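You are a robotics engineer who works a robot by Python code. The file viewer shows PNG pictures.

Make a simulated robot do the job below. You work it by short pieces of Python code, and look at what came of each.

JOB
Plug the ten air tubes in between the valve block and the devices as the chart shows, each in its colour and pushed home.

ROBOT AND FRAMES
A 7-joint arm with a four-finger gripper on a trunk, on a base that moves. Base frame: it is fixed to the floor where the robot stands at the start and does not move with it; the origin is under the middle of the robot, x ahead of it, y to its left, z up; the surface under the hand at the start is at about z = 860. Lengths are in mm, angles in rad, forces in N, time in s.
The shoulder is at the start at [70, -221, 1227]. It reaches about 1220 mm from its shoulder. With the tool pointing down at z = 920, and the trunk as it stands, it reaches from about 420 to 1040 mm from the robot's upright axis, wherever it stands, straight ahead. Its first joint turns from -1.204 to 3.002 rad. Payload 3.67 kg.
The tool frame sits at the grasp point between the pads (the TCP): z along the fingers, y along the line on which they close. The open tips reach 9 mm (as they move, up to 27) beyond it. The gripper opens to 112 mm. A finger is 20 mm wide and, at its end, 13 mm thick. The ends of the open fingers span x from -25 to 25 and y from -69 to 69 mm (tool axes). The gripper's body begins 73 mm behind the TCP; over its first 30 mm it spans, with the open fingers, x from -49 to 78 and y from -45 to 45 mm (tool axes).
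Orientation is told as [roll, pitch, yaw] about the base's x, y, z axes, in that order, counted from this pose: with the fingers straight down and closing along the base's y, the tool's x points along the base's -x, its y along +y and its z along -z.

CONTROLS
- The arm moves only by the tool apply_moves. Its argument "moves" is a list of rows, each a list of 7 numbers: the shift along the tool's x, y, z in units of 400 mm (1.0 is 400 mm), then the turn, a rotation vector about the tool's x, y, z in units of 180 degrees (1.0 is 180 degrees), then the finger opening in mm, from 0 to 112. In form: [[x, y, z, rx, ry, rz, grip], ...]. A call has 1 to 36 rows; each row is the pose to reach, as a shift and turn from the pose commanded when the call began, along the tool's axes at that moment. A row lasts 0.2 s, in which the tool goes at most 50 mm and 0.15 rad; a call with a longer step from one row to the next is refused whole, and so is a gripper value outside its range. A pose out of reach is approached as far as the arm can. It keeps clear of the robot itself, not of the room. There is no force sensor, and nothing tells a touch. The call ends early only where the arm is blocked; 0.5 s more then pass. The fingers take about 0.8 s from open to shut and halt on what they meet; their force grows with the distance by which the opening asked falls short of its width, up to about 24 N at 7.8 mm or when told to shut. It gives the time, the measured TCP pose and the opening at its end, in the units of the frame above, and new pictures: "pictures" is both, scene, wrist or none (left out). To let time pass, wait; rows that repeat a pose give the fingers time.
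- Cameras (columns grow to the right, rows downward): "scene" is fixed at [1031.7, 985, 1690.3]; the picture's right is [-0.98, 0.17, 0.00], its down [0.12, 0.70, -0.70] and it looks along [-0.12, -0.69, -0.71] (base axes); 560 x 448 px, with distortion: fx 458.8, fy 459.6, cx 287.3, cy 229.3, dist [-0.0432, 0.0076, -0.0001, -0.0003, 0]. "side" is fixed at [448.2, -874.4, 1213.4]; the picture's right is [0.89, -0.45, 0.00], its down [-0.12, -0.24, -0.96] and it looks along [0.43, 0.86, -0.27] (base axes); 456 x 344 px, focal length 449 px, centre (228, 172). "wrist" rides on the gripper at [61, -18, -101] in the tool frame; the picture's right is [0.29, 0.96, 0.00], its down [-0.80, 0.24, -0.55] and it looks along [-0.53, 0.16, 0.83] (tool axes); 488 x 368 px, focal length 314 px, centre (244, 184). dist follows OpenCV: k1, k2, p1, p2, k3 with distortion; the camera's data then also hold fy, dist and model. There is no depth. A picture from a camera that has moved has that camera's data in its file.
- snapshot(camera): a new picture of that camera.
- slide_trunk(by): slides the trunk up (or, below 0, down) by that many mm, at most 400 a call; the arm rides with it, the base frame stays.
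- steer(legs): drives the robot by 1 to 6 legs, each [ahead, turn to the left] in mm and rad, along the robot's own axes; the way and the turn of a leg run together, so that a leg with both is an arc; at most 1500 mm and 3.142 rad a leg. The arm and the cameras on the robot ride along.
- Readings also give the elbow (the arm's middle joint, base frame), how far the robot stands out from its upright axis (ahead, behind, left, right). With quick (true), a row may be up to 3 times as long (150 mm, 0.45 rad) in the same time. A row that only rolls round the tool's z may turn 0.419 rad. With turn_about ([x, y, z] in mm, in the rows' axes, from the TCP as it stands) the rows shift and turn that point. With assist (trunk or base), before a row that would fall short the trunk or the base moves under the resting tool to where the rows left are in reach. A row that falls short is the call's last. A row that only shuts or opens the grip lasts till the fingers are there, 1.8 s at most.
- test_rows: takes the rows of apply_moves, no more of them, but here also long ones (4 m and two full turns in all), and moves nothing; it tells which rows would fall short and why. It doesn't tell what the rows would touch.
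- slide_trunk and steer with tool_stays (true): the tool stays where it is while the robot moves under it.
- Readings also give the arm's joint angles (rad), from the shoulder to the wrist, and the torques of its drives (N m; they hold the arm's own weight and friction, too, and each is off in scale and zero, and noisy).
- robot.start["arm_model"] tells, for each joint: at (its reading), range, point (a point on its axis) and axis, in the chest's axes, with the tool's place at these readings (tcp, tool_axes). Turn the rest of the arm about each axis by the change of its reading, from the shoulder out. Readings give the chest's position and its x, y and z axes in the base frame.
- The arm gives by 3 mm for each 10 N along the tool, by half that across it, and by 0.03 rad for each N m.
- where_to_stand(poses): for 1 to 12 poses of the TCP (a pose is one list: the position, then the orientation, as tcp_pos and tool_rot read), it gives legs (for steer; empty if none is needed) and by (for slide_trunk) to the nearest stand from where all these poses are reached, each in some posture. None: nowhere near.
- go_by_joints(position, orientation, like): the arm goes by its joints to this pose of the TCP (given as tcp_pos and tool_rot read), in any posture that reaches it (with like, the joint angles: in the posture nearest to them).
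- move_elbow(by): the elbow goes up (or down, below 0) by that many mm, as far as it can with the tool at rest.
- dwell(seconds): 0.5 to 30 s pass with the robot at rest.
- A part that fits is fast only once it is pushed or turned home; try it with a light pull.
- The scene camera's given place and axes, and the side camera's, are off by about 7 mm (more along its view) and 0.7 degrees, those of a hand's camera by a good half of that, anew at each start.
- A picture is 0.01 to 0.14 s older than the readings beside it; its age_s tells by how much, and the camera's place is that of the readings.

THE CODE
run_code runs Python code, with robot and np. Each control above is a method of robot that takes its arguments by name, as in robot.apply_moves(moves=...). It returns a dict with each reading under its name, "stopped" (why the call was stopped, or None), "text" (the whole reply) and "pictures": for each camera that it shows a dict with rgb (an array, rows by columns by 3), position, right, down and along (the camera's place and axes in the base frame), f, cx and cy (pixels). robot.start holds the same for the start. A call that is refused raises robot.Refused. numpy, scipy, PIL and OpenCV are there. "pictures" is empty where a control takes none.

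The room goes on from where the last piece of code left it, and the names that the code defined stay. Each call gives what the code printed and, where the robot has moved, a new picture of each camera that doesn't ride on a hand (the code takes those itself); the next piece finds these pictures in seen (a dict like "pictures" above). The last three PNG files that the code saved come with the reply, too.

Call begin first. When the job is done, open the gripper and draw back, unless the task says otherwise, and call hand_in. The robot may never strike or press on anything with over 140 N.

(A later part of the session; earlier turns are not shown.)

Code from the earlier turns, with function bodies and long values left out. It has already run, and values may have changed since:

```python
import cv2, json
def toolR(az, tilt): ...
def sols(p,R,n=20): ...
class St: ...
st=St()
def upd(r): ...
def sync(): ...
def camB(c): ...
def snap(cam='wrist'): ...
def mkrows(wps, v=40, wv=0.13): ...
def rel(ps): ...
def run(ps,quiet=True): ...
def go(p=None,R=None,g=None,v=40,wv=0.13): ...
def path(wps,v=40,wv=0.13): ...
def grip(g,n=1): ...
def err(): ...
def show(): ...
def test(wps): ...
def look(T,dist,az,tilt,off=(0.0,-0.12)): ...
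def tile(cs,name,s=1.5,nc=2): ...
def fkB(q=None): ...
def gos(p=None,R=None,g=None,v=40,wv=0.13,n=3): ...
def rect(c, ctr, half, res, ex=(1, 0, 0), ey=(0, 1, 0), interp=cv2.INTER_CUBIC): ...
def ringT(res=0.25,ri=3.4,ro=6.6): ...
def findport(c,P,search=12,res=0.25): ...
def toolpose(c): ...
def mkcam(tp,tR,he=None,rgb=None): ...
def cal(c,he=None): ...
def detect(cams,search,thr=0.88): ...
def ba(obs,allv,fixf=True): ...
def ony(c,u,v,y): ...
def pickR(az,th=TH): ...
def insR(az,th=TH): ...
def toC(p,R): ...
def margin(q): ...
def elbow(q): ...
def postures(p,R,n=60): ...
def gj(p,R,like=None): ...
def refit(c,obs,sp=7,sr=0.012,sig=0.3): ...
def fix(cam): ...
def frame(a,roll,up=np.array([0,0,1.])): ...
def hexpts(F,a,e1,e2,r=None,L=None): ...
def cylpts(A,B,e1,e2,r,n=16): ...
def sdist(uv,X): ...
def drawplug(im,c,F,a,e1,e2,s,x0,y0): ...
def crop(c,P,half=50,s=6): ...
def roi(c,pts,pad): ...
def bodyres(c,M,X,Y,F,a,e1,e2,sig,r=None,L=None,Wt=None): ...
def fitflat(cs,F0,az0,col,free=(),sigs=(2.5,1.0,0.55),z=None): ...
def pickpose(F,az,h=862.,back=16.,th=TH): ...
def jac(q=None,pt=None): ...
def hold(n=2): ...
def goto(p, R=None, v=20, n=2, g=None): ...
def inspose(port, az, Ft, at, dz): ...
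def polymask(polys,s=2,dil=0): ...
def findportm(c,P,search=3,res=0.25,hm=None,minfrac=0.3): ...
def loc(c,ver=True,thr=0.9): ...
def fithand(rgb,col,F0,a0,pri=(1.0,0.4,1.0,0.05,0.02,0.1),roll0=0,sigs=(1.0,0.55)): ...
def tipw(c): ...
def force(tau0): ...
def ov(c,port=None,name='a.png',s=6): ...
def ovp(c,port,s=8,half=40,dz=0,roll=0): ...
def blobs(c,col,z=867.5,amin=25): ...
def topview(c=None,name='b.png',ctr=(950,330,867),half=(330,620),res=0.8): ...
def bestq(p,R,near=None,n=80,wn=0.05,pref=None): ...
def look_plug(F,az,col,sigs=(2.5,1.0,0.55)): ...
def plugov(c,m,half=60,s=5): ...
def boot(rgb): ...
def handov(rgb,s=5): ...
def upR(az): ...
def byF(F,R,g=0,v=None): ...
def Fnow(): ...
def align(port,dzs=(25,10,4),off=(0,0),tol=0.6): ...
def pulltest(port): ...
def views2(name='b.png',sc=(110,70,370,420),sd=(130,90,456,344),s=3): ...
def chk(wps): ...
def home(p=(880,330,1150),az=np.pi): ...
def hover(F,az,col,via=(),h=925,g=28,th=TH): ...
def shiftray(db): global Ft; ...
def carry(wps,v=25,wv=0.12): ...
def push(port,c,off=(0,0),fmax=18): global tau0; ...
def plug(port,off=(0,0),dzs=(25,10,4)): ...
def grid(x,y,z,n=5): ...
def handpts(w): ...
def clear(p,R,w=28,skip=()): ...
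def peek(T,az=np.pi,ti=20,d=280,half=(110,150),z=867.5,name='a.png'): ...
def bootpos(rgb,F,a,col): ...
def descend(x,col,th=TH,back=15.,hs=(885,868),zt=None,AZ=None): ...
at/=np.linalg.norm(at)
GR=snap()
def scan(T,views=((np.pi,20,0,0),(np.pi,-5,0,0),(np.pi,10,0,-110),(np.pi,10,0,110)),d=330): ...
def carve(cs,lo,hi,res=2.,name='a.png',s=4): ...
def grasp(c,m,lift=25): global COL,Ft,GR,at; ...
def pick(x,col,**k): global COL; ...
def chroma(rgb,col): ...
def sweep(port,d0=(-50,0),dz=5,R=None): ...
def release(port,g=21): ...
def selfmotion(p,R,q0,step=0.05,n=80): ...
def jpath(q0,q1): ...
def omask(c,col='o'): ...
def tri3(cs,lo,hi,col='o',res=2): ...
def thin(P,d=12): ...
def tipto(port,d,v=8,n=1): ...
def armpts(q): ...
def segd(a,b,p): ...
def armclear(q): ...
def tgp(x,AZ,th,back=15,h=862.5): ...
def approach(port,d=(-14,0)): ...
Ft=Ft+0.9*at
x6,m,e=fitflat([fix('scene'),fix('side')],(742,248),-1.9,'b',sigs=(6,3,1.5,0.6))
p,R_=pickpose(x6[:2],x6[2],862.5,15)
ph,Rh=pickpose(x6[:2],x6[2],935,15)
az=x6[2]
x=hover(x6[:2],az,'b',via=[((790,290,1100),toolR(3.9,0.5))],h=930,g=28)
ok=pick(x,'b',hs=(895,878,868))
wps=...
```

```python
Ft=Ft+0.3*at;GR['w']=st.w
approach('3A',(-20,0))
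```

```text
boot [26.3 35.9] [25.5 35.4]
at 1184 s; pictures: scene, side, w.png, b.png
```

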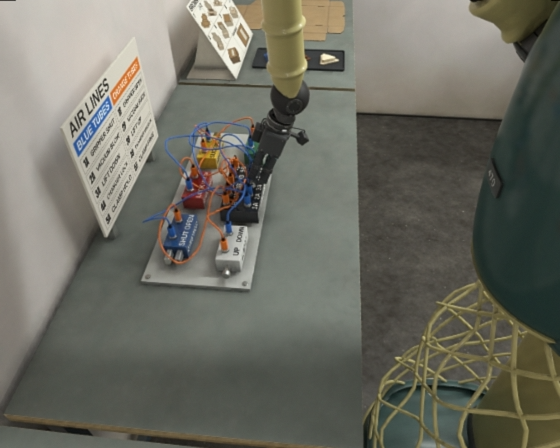

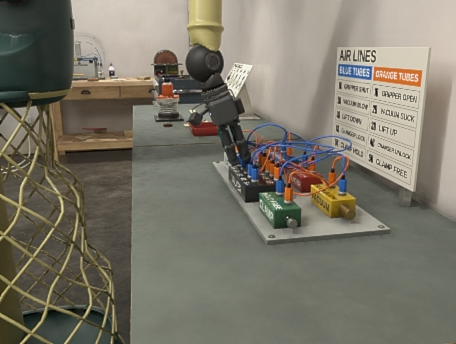

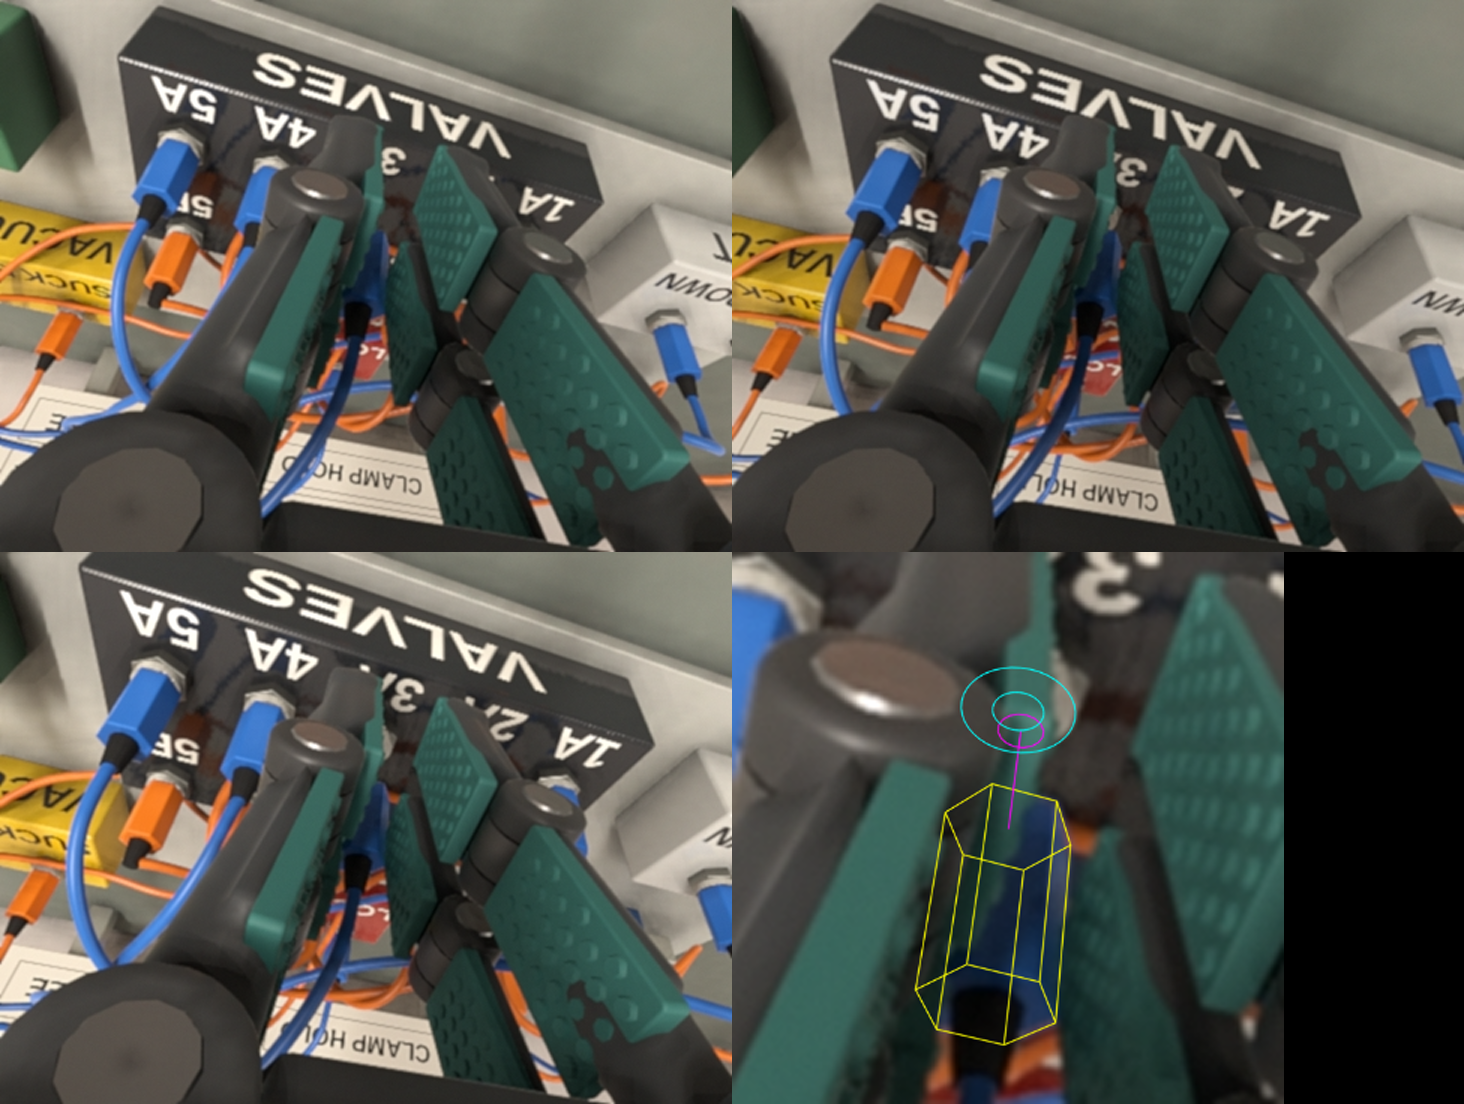

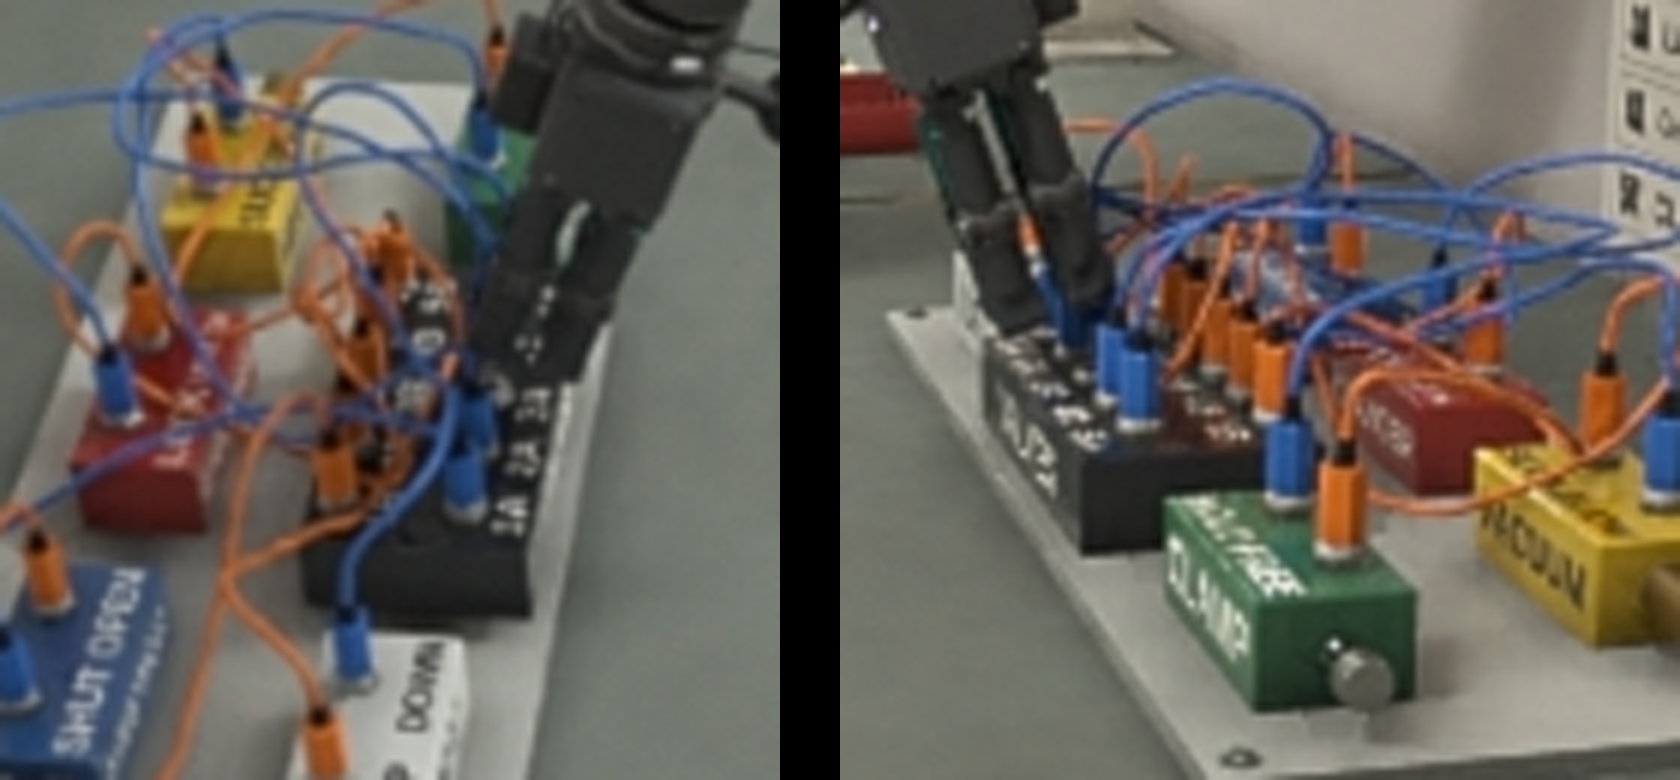

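```python
ok=plug('3A',dzs=(3.5,));print(ok)
if ok: go(st.P+[-25,0,40],v=15);go(st.P+[-15,0,80],v=25)
views2()
```

```text
aligned [-0.17  0.54  3.87] ports seen 0 axis [-0. -0. -1.]
  push 2.4:-2 -1.0:-1 -0.7:0 -3.4:3 -5.3:1 -6.0:3 -8.1:3 -10.5:2 -11.9:6 -11.5:6 -13.6:9 -16.3:7 -16.6:8 -16.8:9 -16.4:16 end [  1.06  -0.69 -16.41] [-0.13  0.26 15.67]
  pull -17.0:10 -17.4:1 -17.1:-2 -16.9:-5 -17.0:-6 end [  0.78  -0.75 -17.  ] HOLDS
True
at 1202 s; pictures: scene, side, a.png, b.png
```

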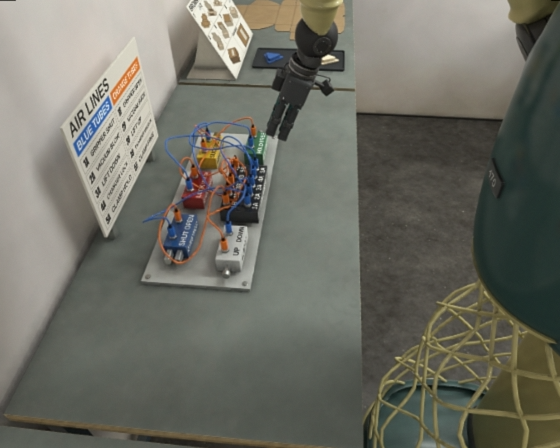

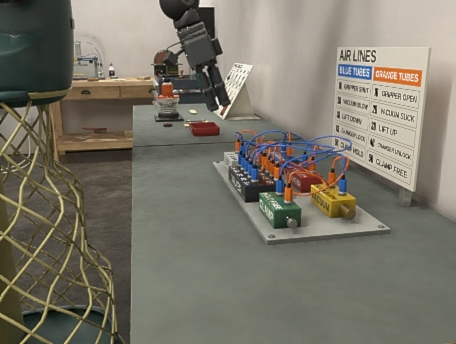

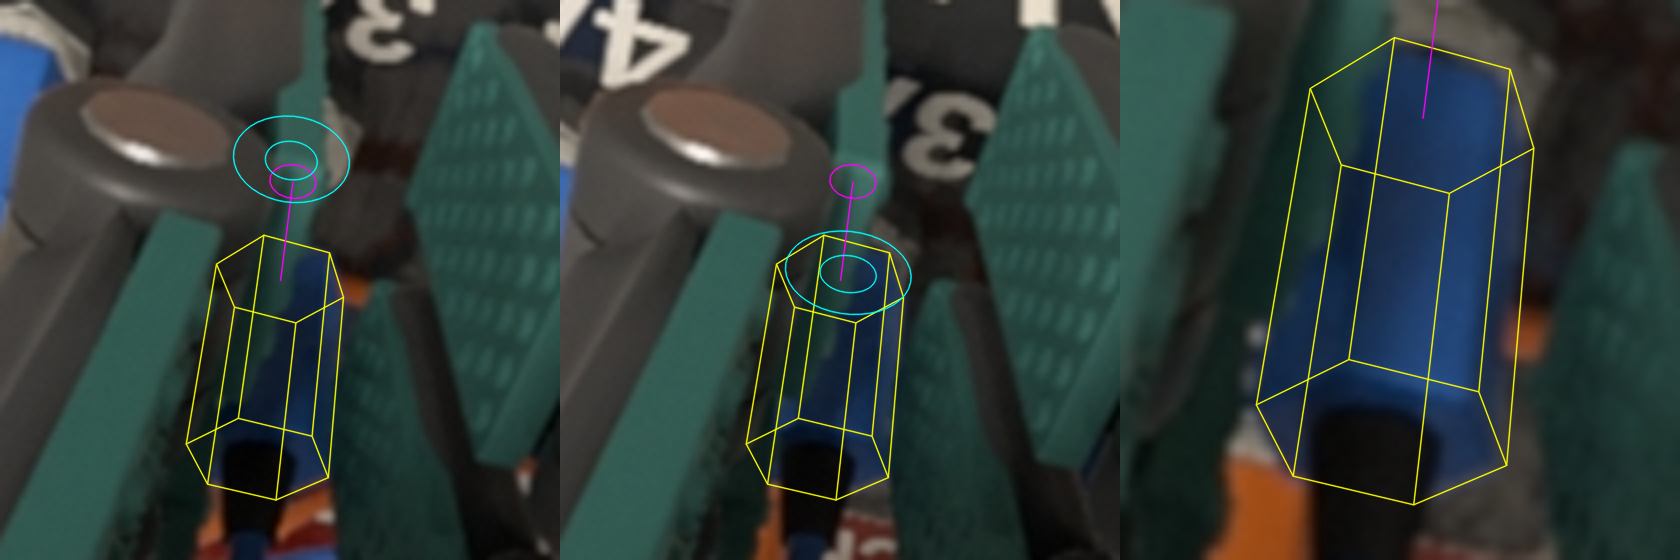

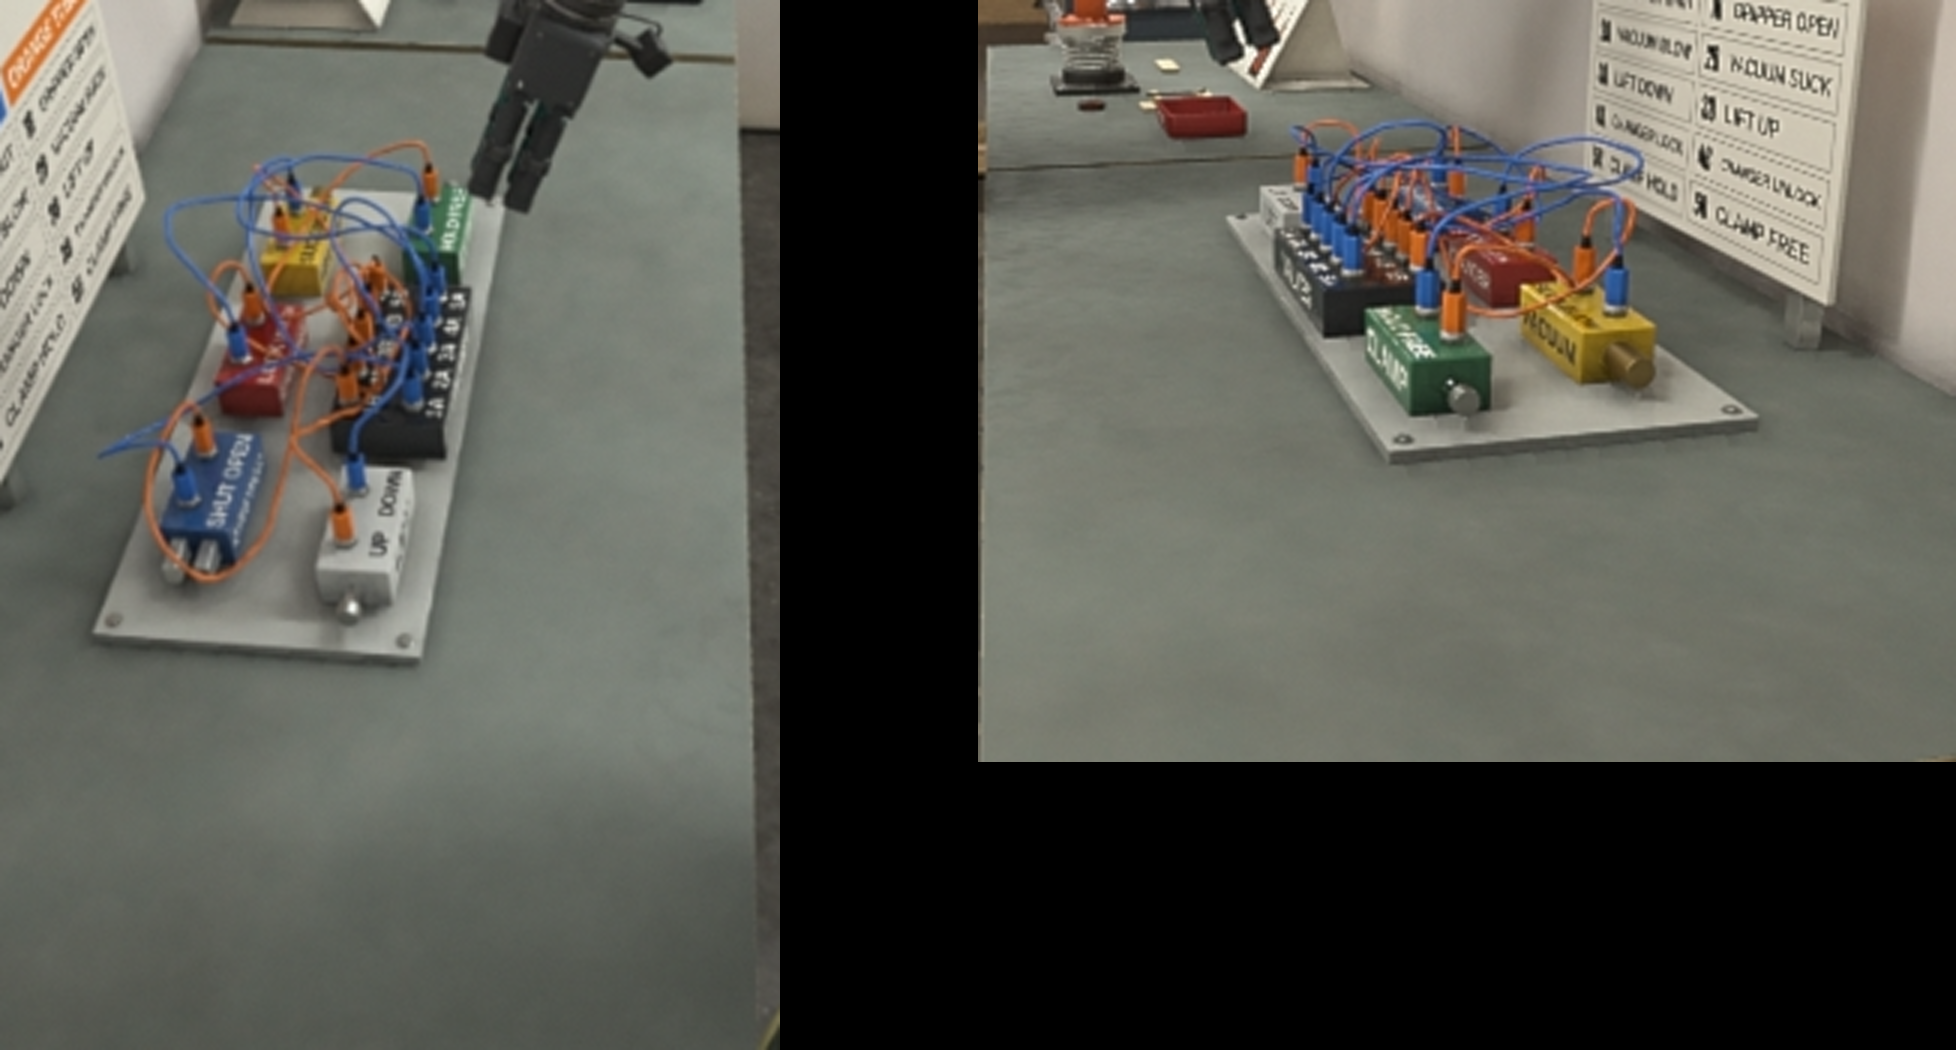

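```python
go(st.P+[0,0,30],g=112,v=30)
groups=[((960,300,930),['5A','4A','3A','2A','1A','5B','4B','3B','2B','1B'],-25,290),((1010,110,930),['FREE','HOLD','BLOW','SUCK'],-15,300),((1079,296,930),['UNLOCK','LOCK'],-5,300),((1015,485,930),['DOWN','UP','OPEN','SHUT'],-15,300)]
FIN=[];ims=[]
for T,ks,ti,d in groups:
    p,R_=look(T,d,np.pi,ti);print(p.round());assert p[2]>1055
    gos(p,R_,g=112,v=30);c=cal(snap());FIN.append(c)
    for k in ks:
        im=ovp(c,k,6,half=28,roll=np.pi/2).copy();im=cv2.resize(im,(380,380));cv2.putText(im,k,(6,26),0,0.9,(255,255,255),2);ims.append(im)
tile(ims,'a.png',1,5);tile([np.rot90(c['rgb'],2) for c in FIN],'w.png',2,2)
```

```text
[ 835.  280. 1046.]
Traceback (most recent call last):
  File "code154", line 5, in <module>
    p,R_=look(T,d,np.pi,ti);print(p.round());assert p[2]>1055
                                                    ^^^^^^^^^
AssertionError
at 1204 s; pictures: scene, side
```

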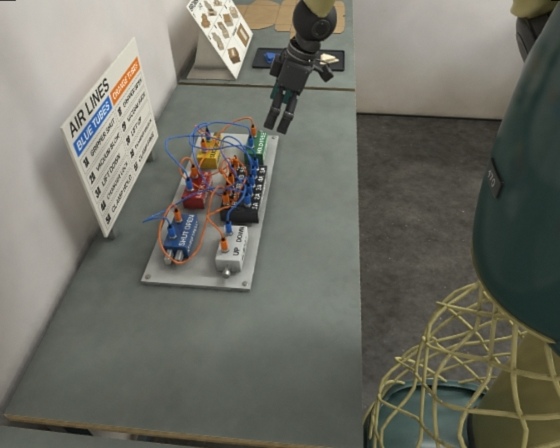

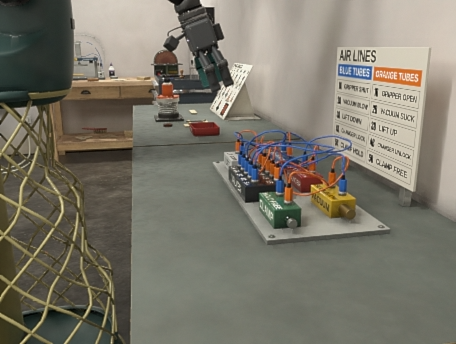

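```python
groups[0]=((950,300,930),groups[0][1],-15,285)
FIN=[];ims=[]
for T,ks,ti,d in groups:
    p,R_=look(T,d,np.pi,ti);print(p.round());assert p[2]>1055
    gos(p,R_,g=112,v=30);c=cal(snap());FIN.append(c)
    for k in ks:
        im=ovp(c,k,6,half=28,roll=np.pi/2).copy();im=cv2.resize(im,(380,380));cv2.putText(im,k,(6,26),0,0.9,(255,255,255),2);ims.append(im)
tile(ims,'a.png',1,5);tile([np.ascontiguousarray(np.rot90(c['rgb'],2)) for c in FIN],'w.png',2,2)
```

```text
[ 851.  281. 1062.]
[ 901.   89. 1074.]
[ 997.  275. 1090.]
[ 906.  464. 1074.]
at 1214 s; pictures: scene, side, a.png, w.png
```

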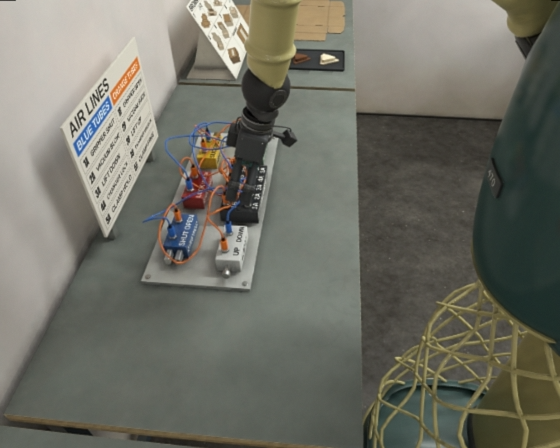

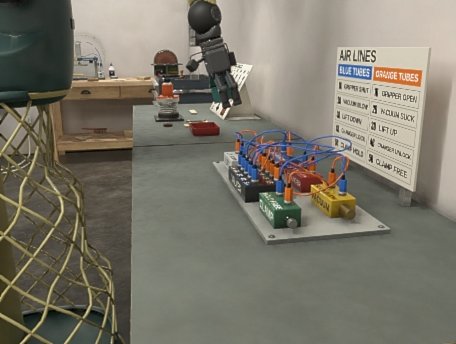

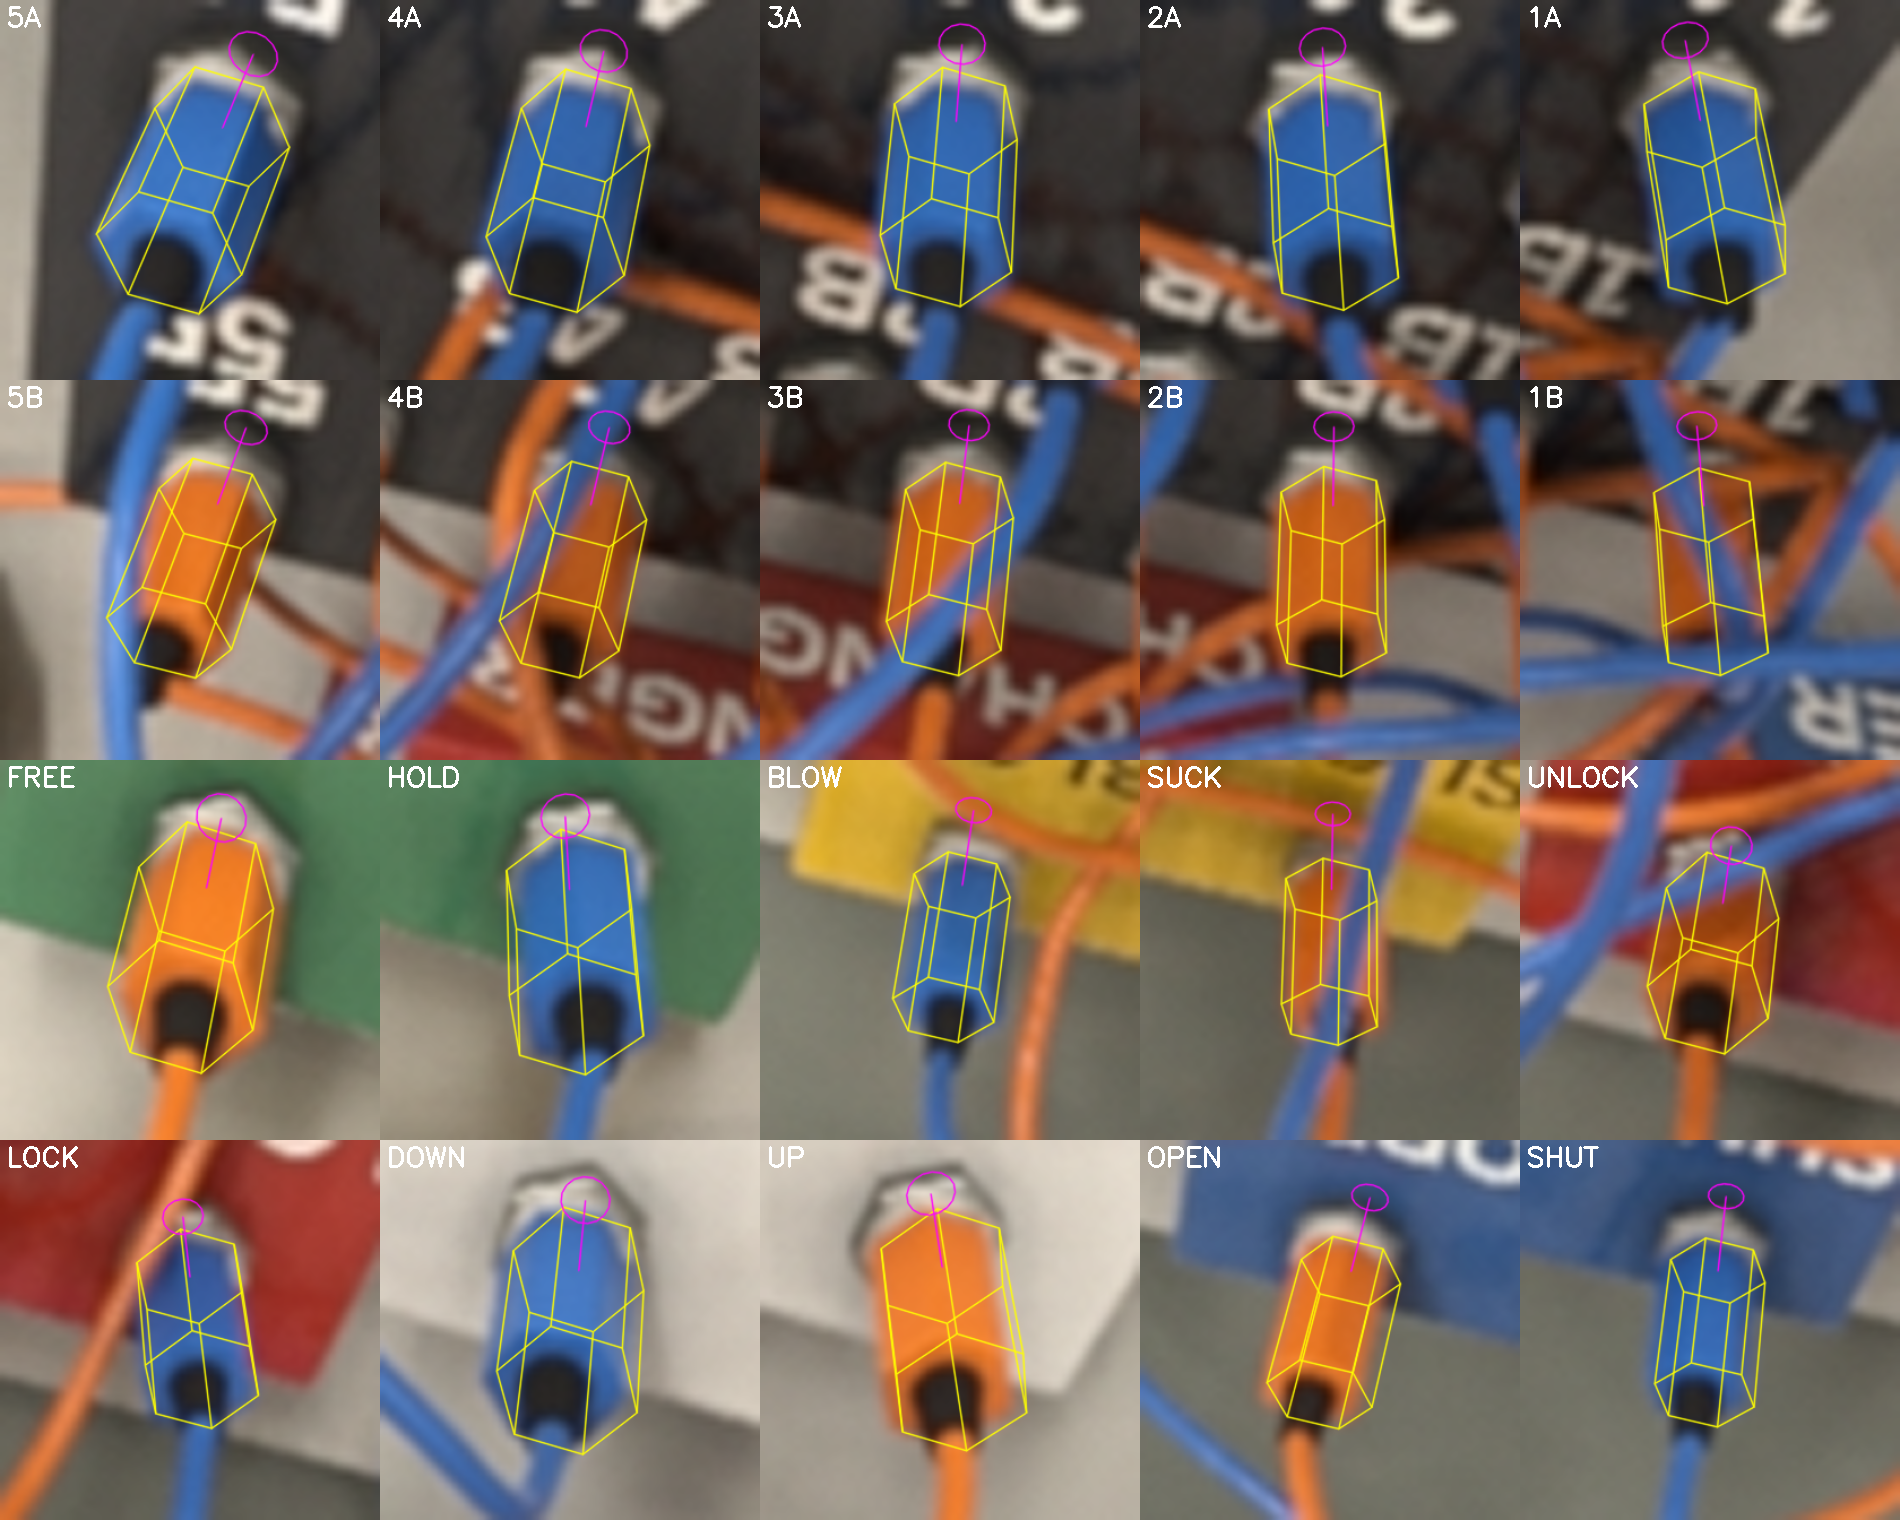

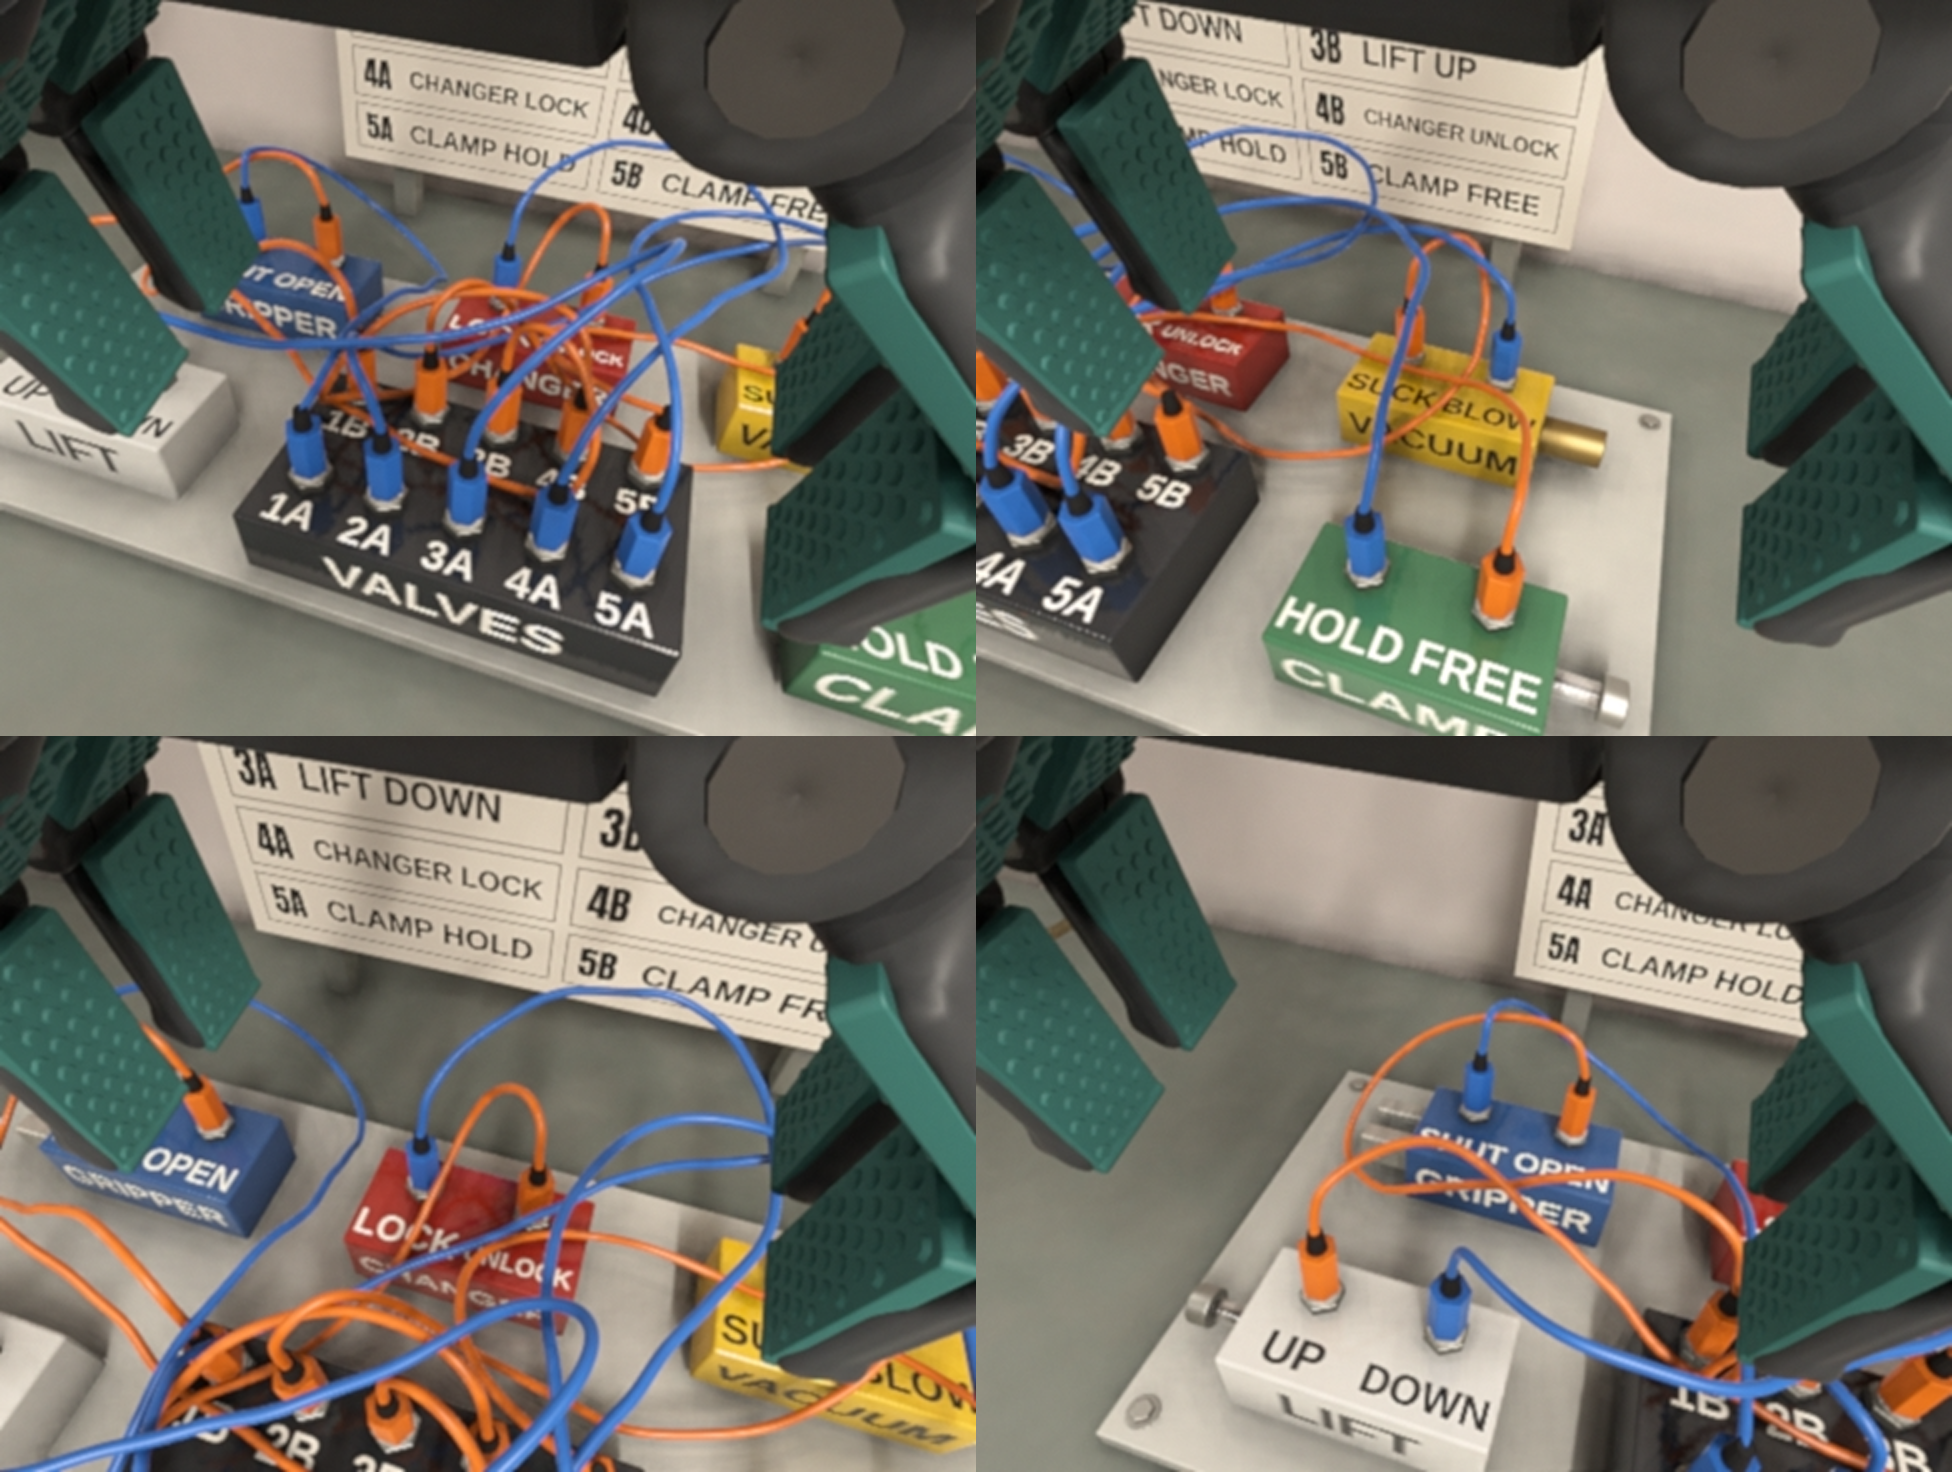

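```python
ims=[];full=[]
for T,a,ti,d in[((975,369,932),1.9,-20,300),((975,369,932),1.45,-28,320)]:
    p,R_=look(T,d,a,ti);print(p.round())
    if p[2]>1055 and chk([(p,R_,112)]):
        gos(p,R_,g=112,v=30);c=cal(snap());full.append(c['rgb'])
        ims.append(cv2.resize(ovp(c,'1B',8,half=30,roll=np.pi/2),(600,600)))
ch=rect(fix('side'),(1236,298,1062),(225,165),0.5,ex=(0,-1,0),ey=(0,0,-1))
tile(ims+[cv2.resize(ch,(760,600))],'a.png',1,3);tile(full,'w.png',1.8,2)
```

```text
[ 916.  477. 1066.]
[ 970.  525. 1059.]
at 1220 s; pictures: scene, side, w.png
```

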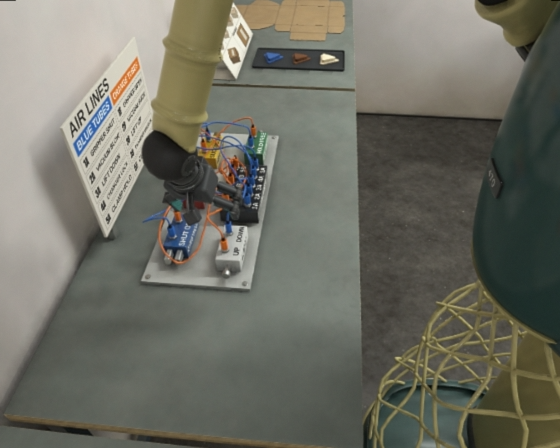

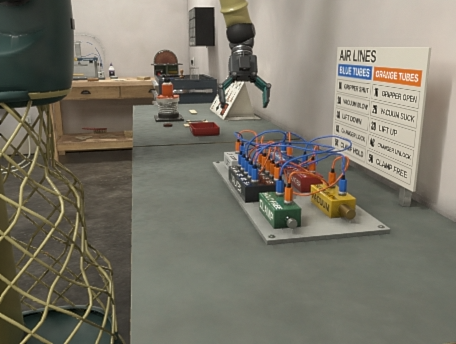

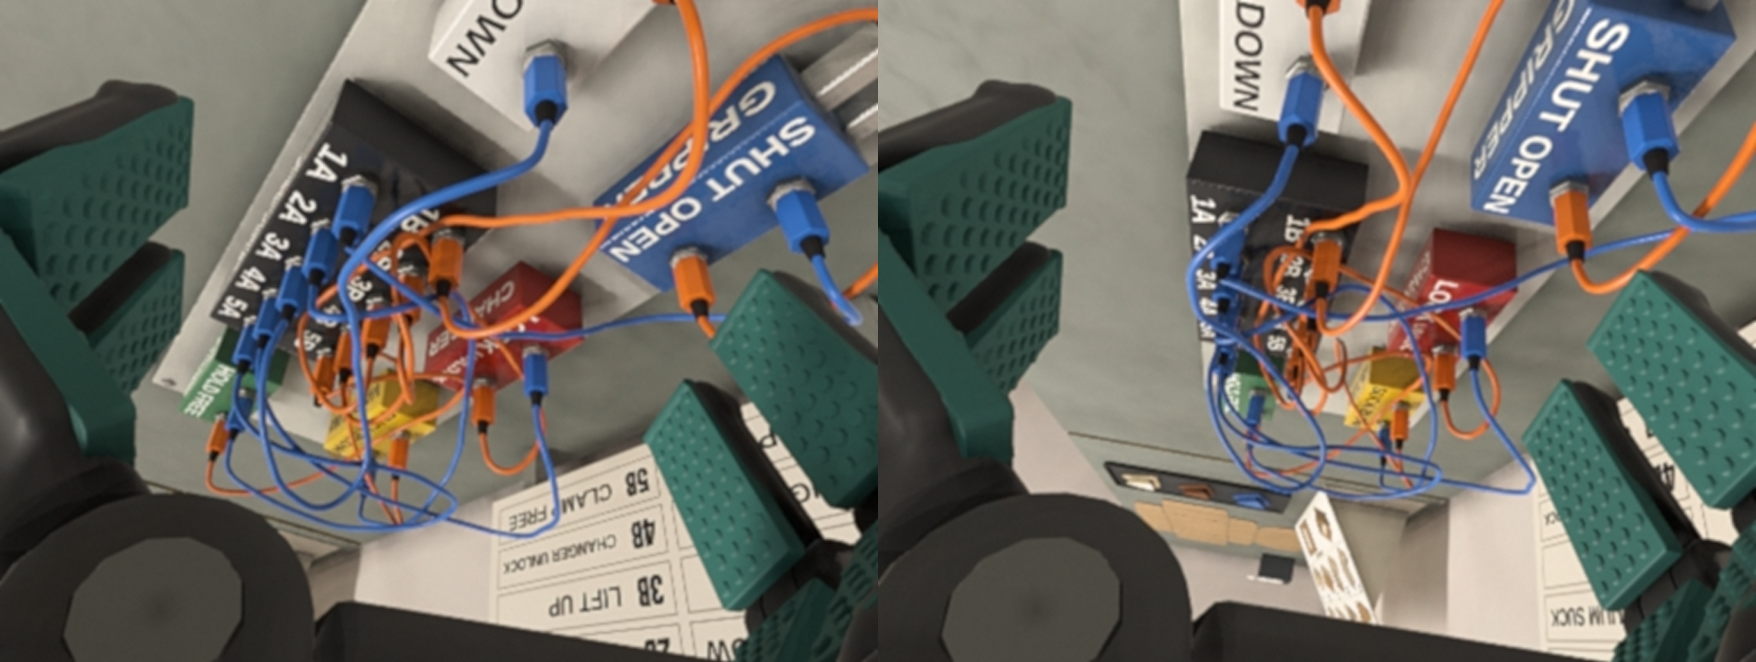

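```python
tile(ims+[cv2.resize(ch,(660,600))],'a.png',1,3)
wps=[((930,470,1170),toolR(2.0,-0.2),112),((850,330,1220),toolR(2.8,0),112),((760,200,1230),toolR(np.pi,0),112)]
if chk(wps): path(wps,v=30)
r=robot.dwell(seconds=3);upd(r);show();views2()
```

```text
t 1229.6 p [ 757.38  199.95 1228.3 ] err [-2.62 -0.05 -1.7 ] [-2.  -2.   2.8] w 111.7 q [ 2.19  1.68  1.13  2.31  1.64  1.74 -2.49]
at 1230 s; pictures: scene, side, a.png, b.png
```

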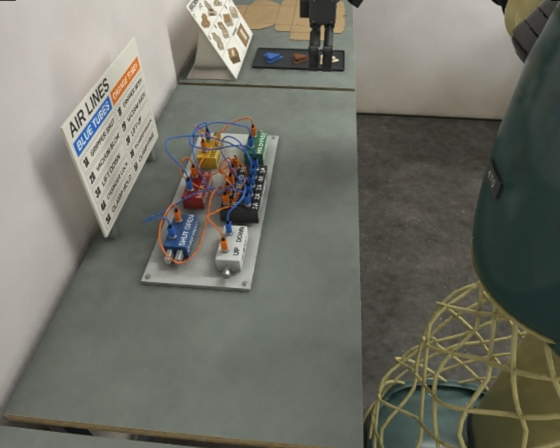

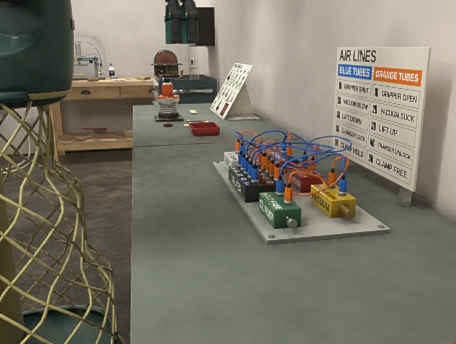

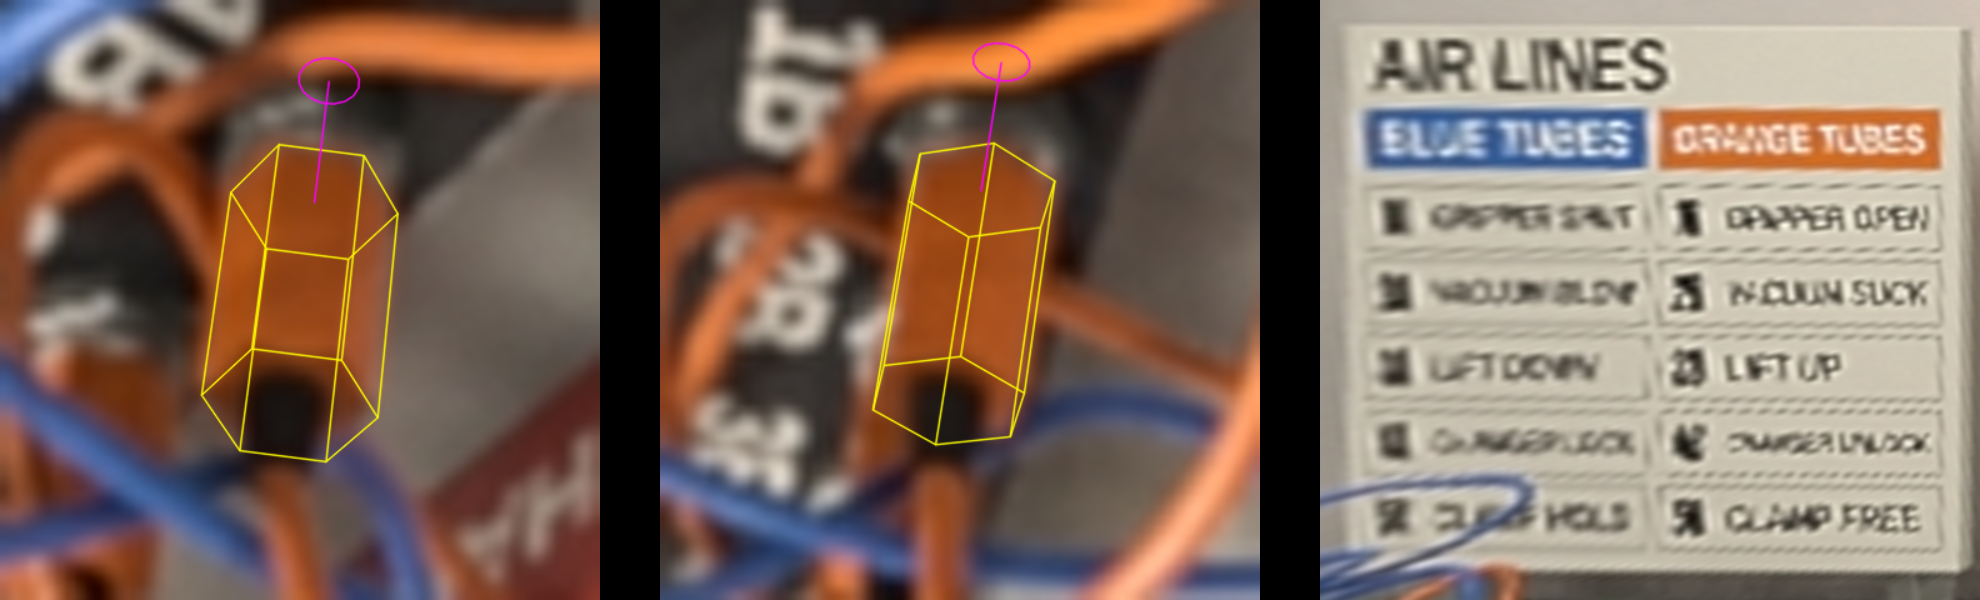

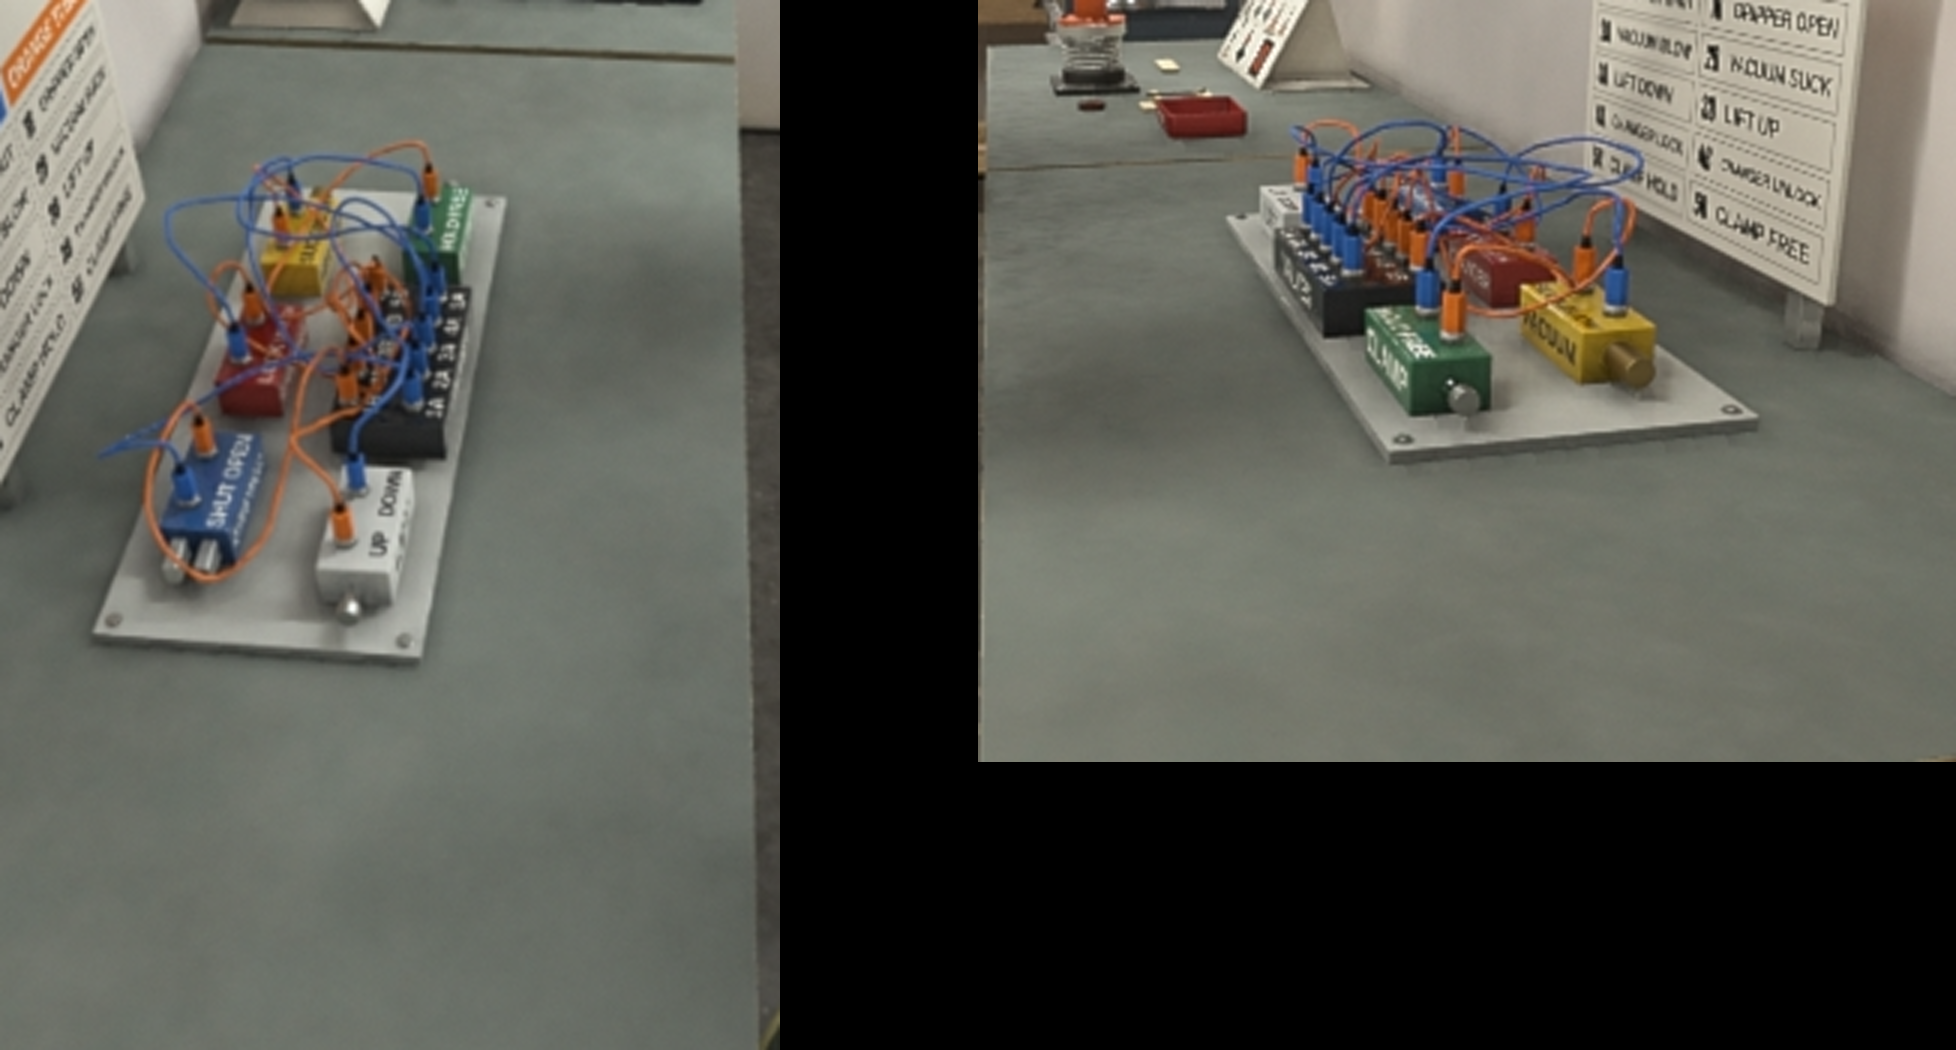

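Request:
hand_in()

```text
Handed in.
```

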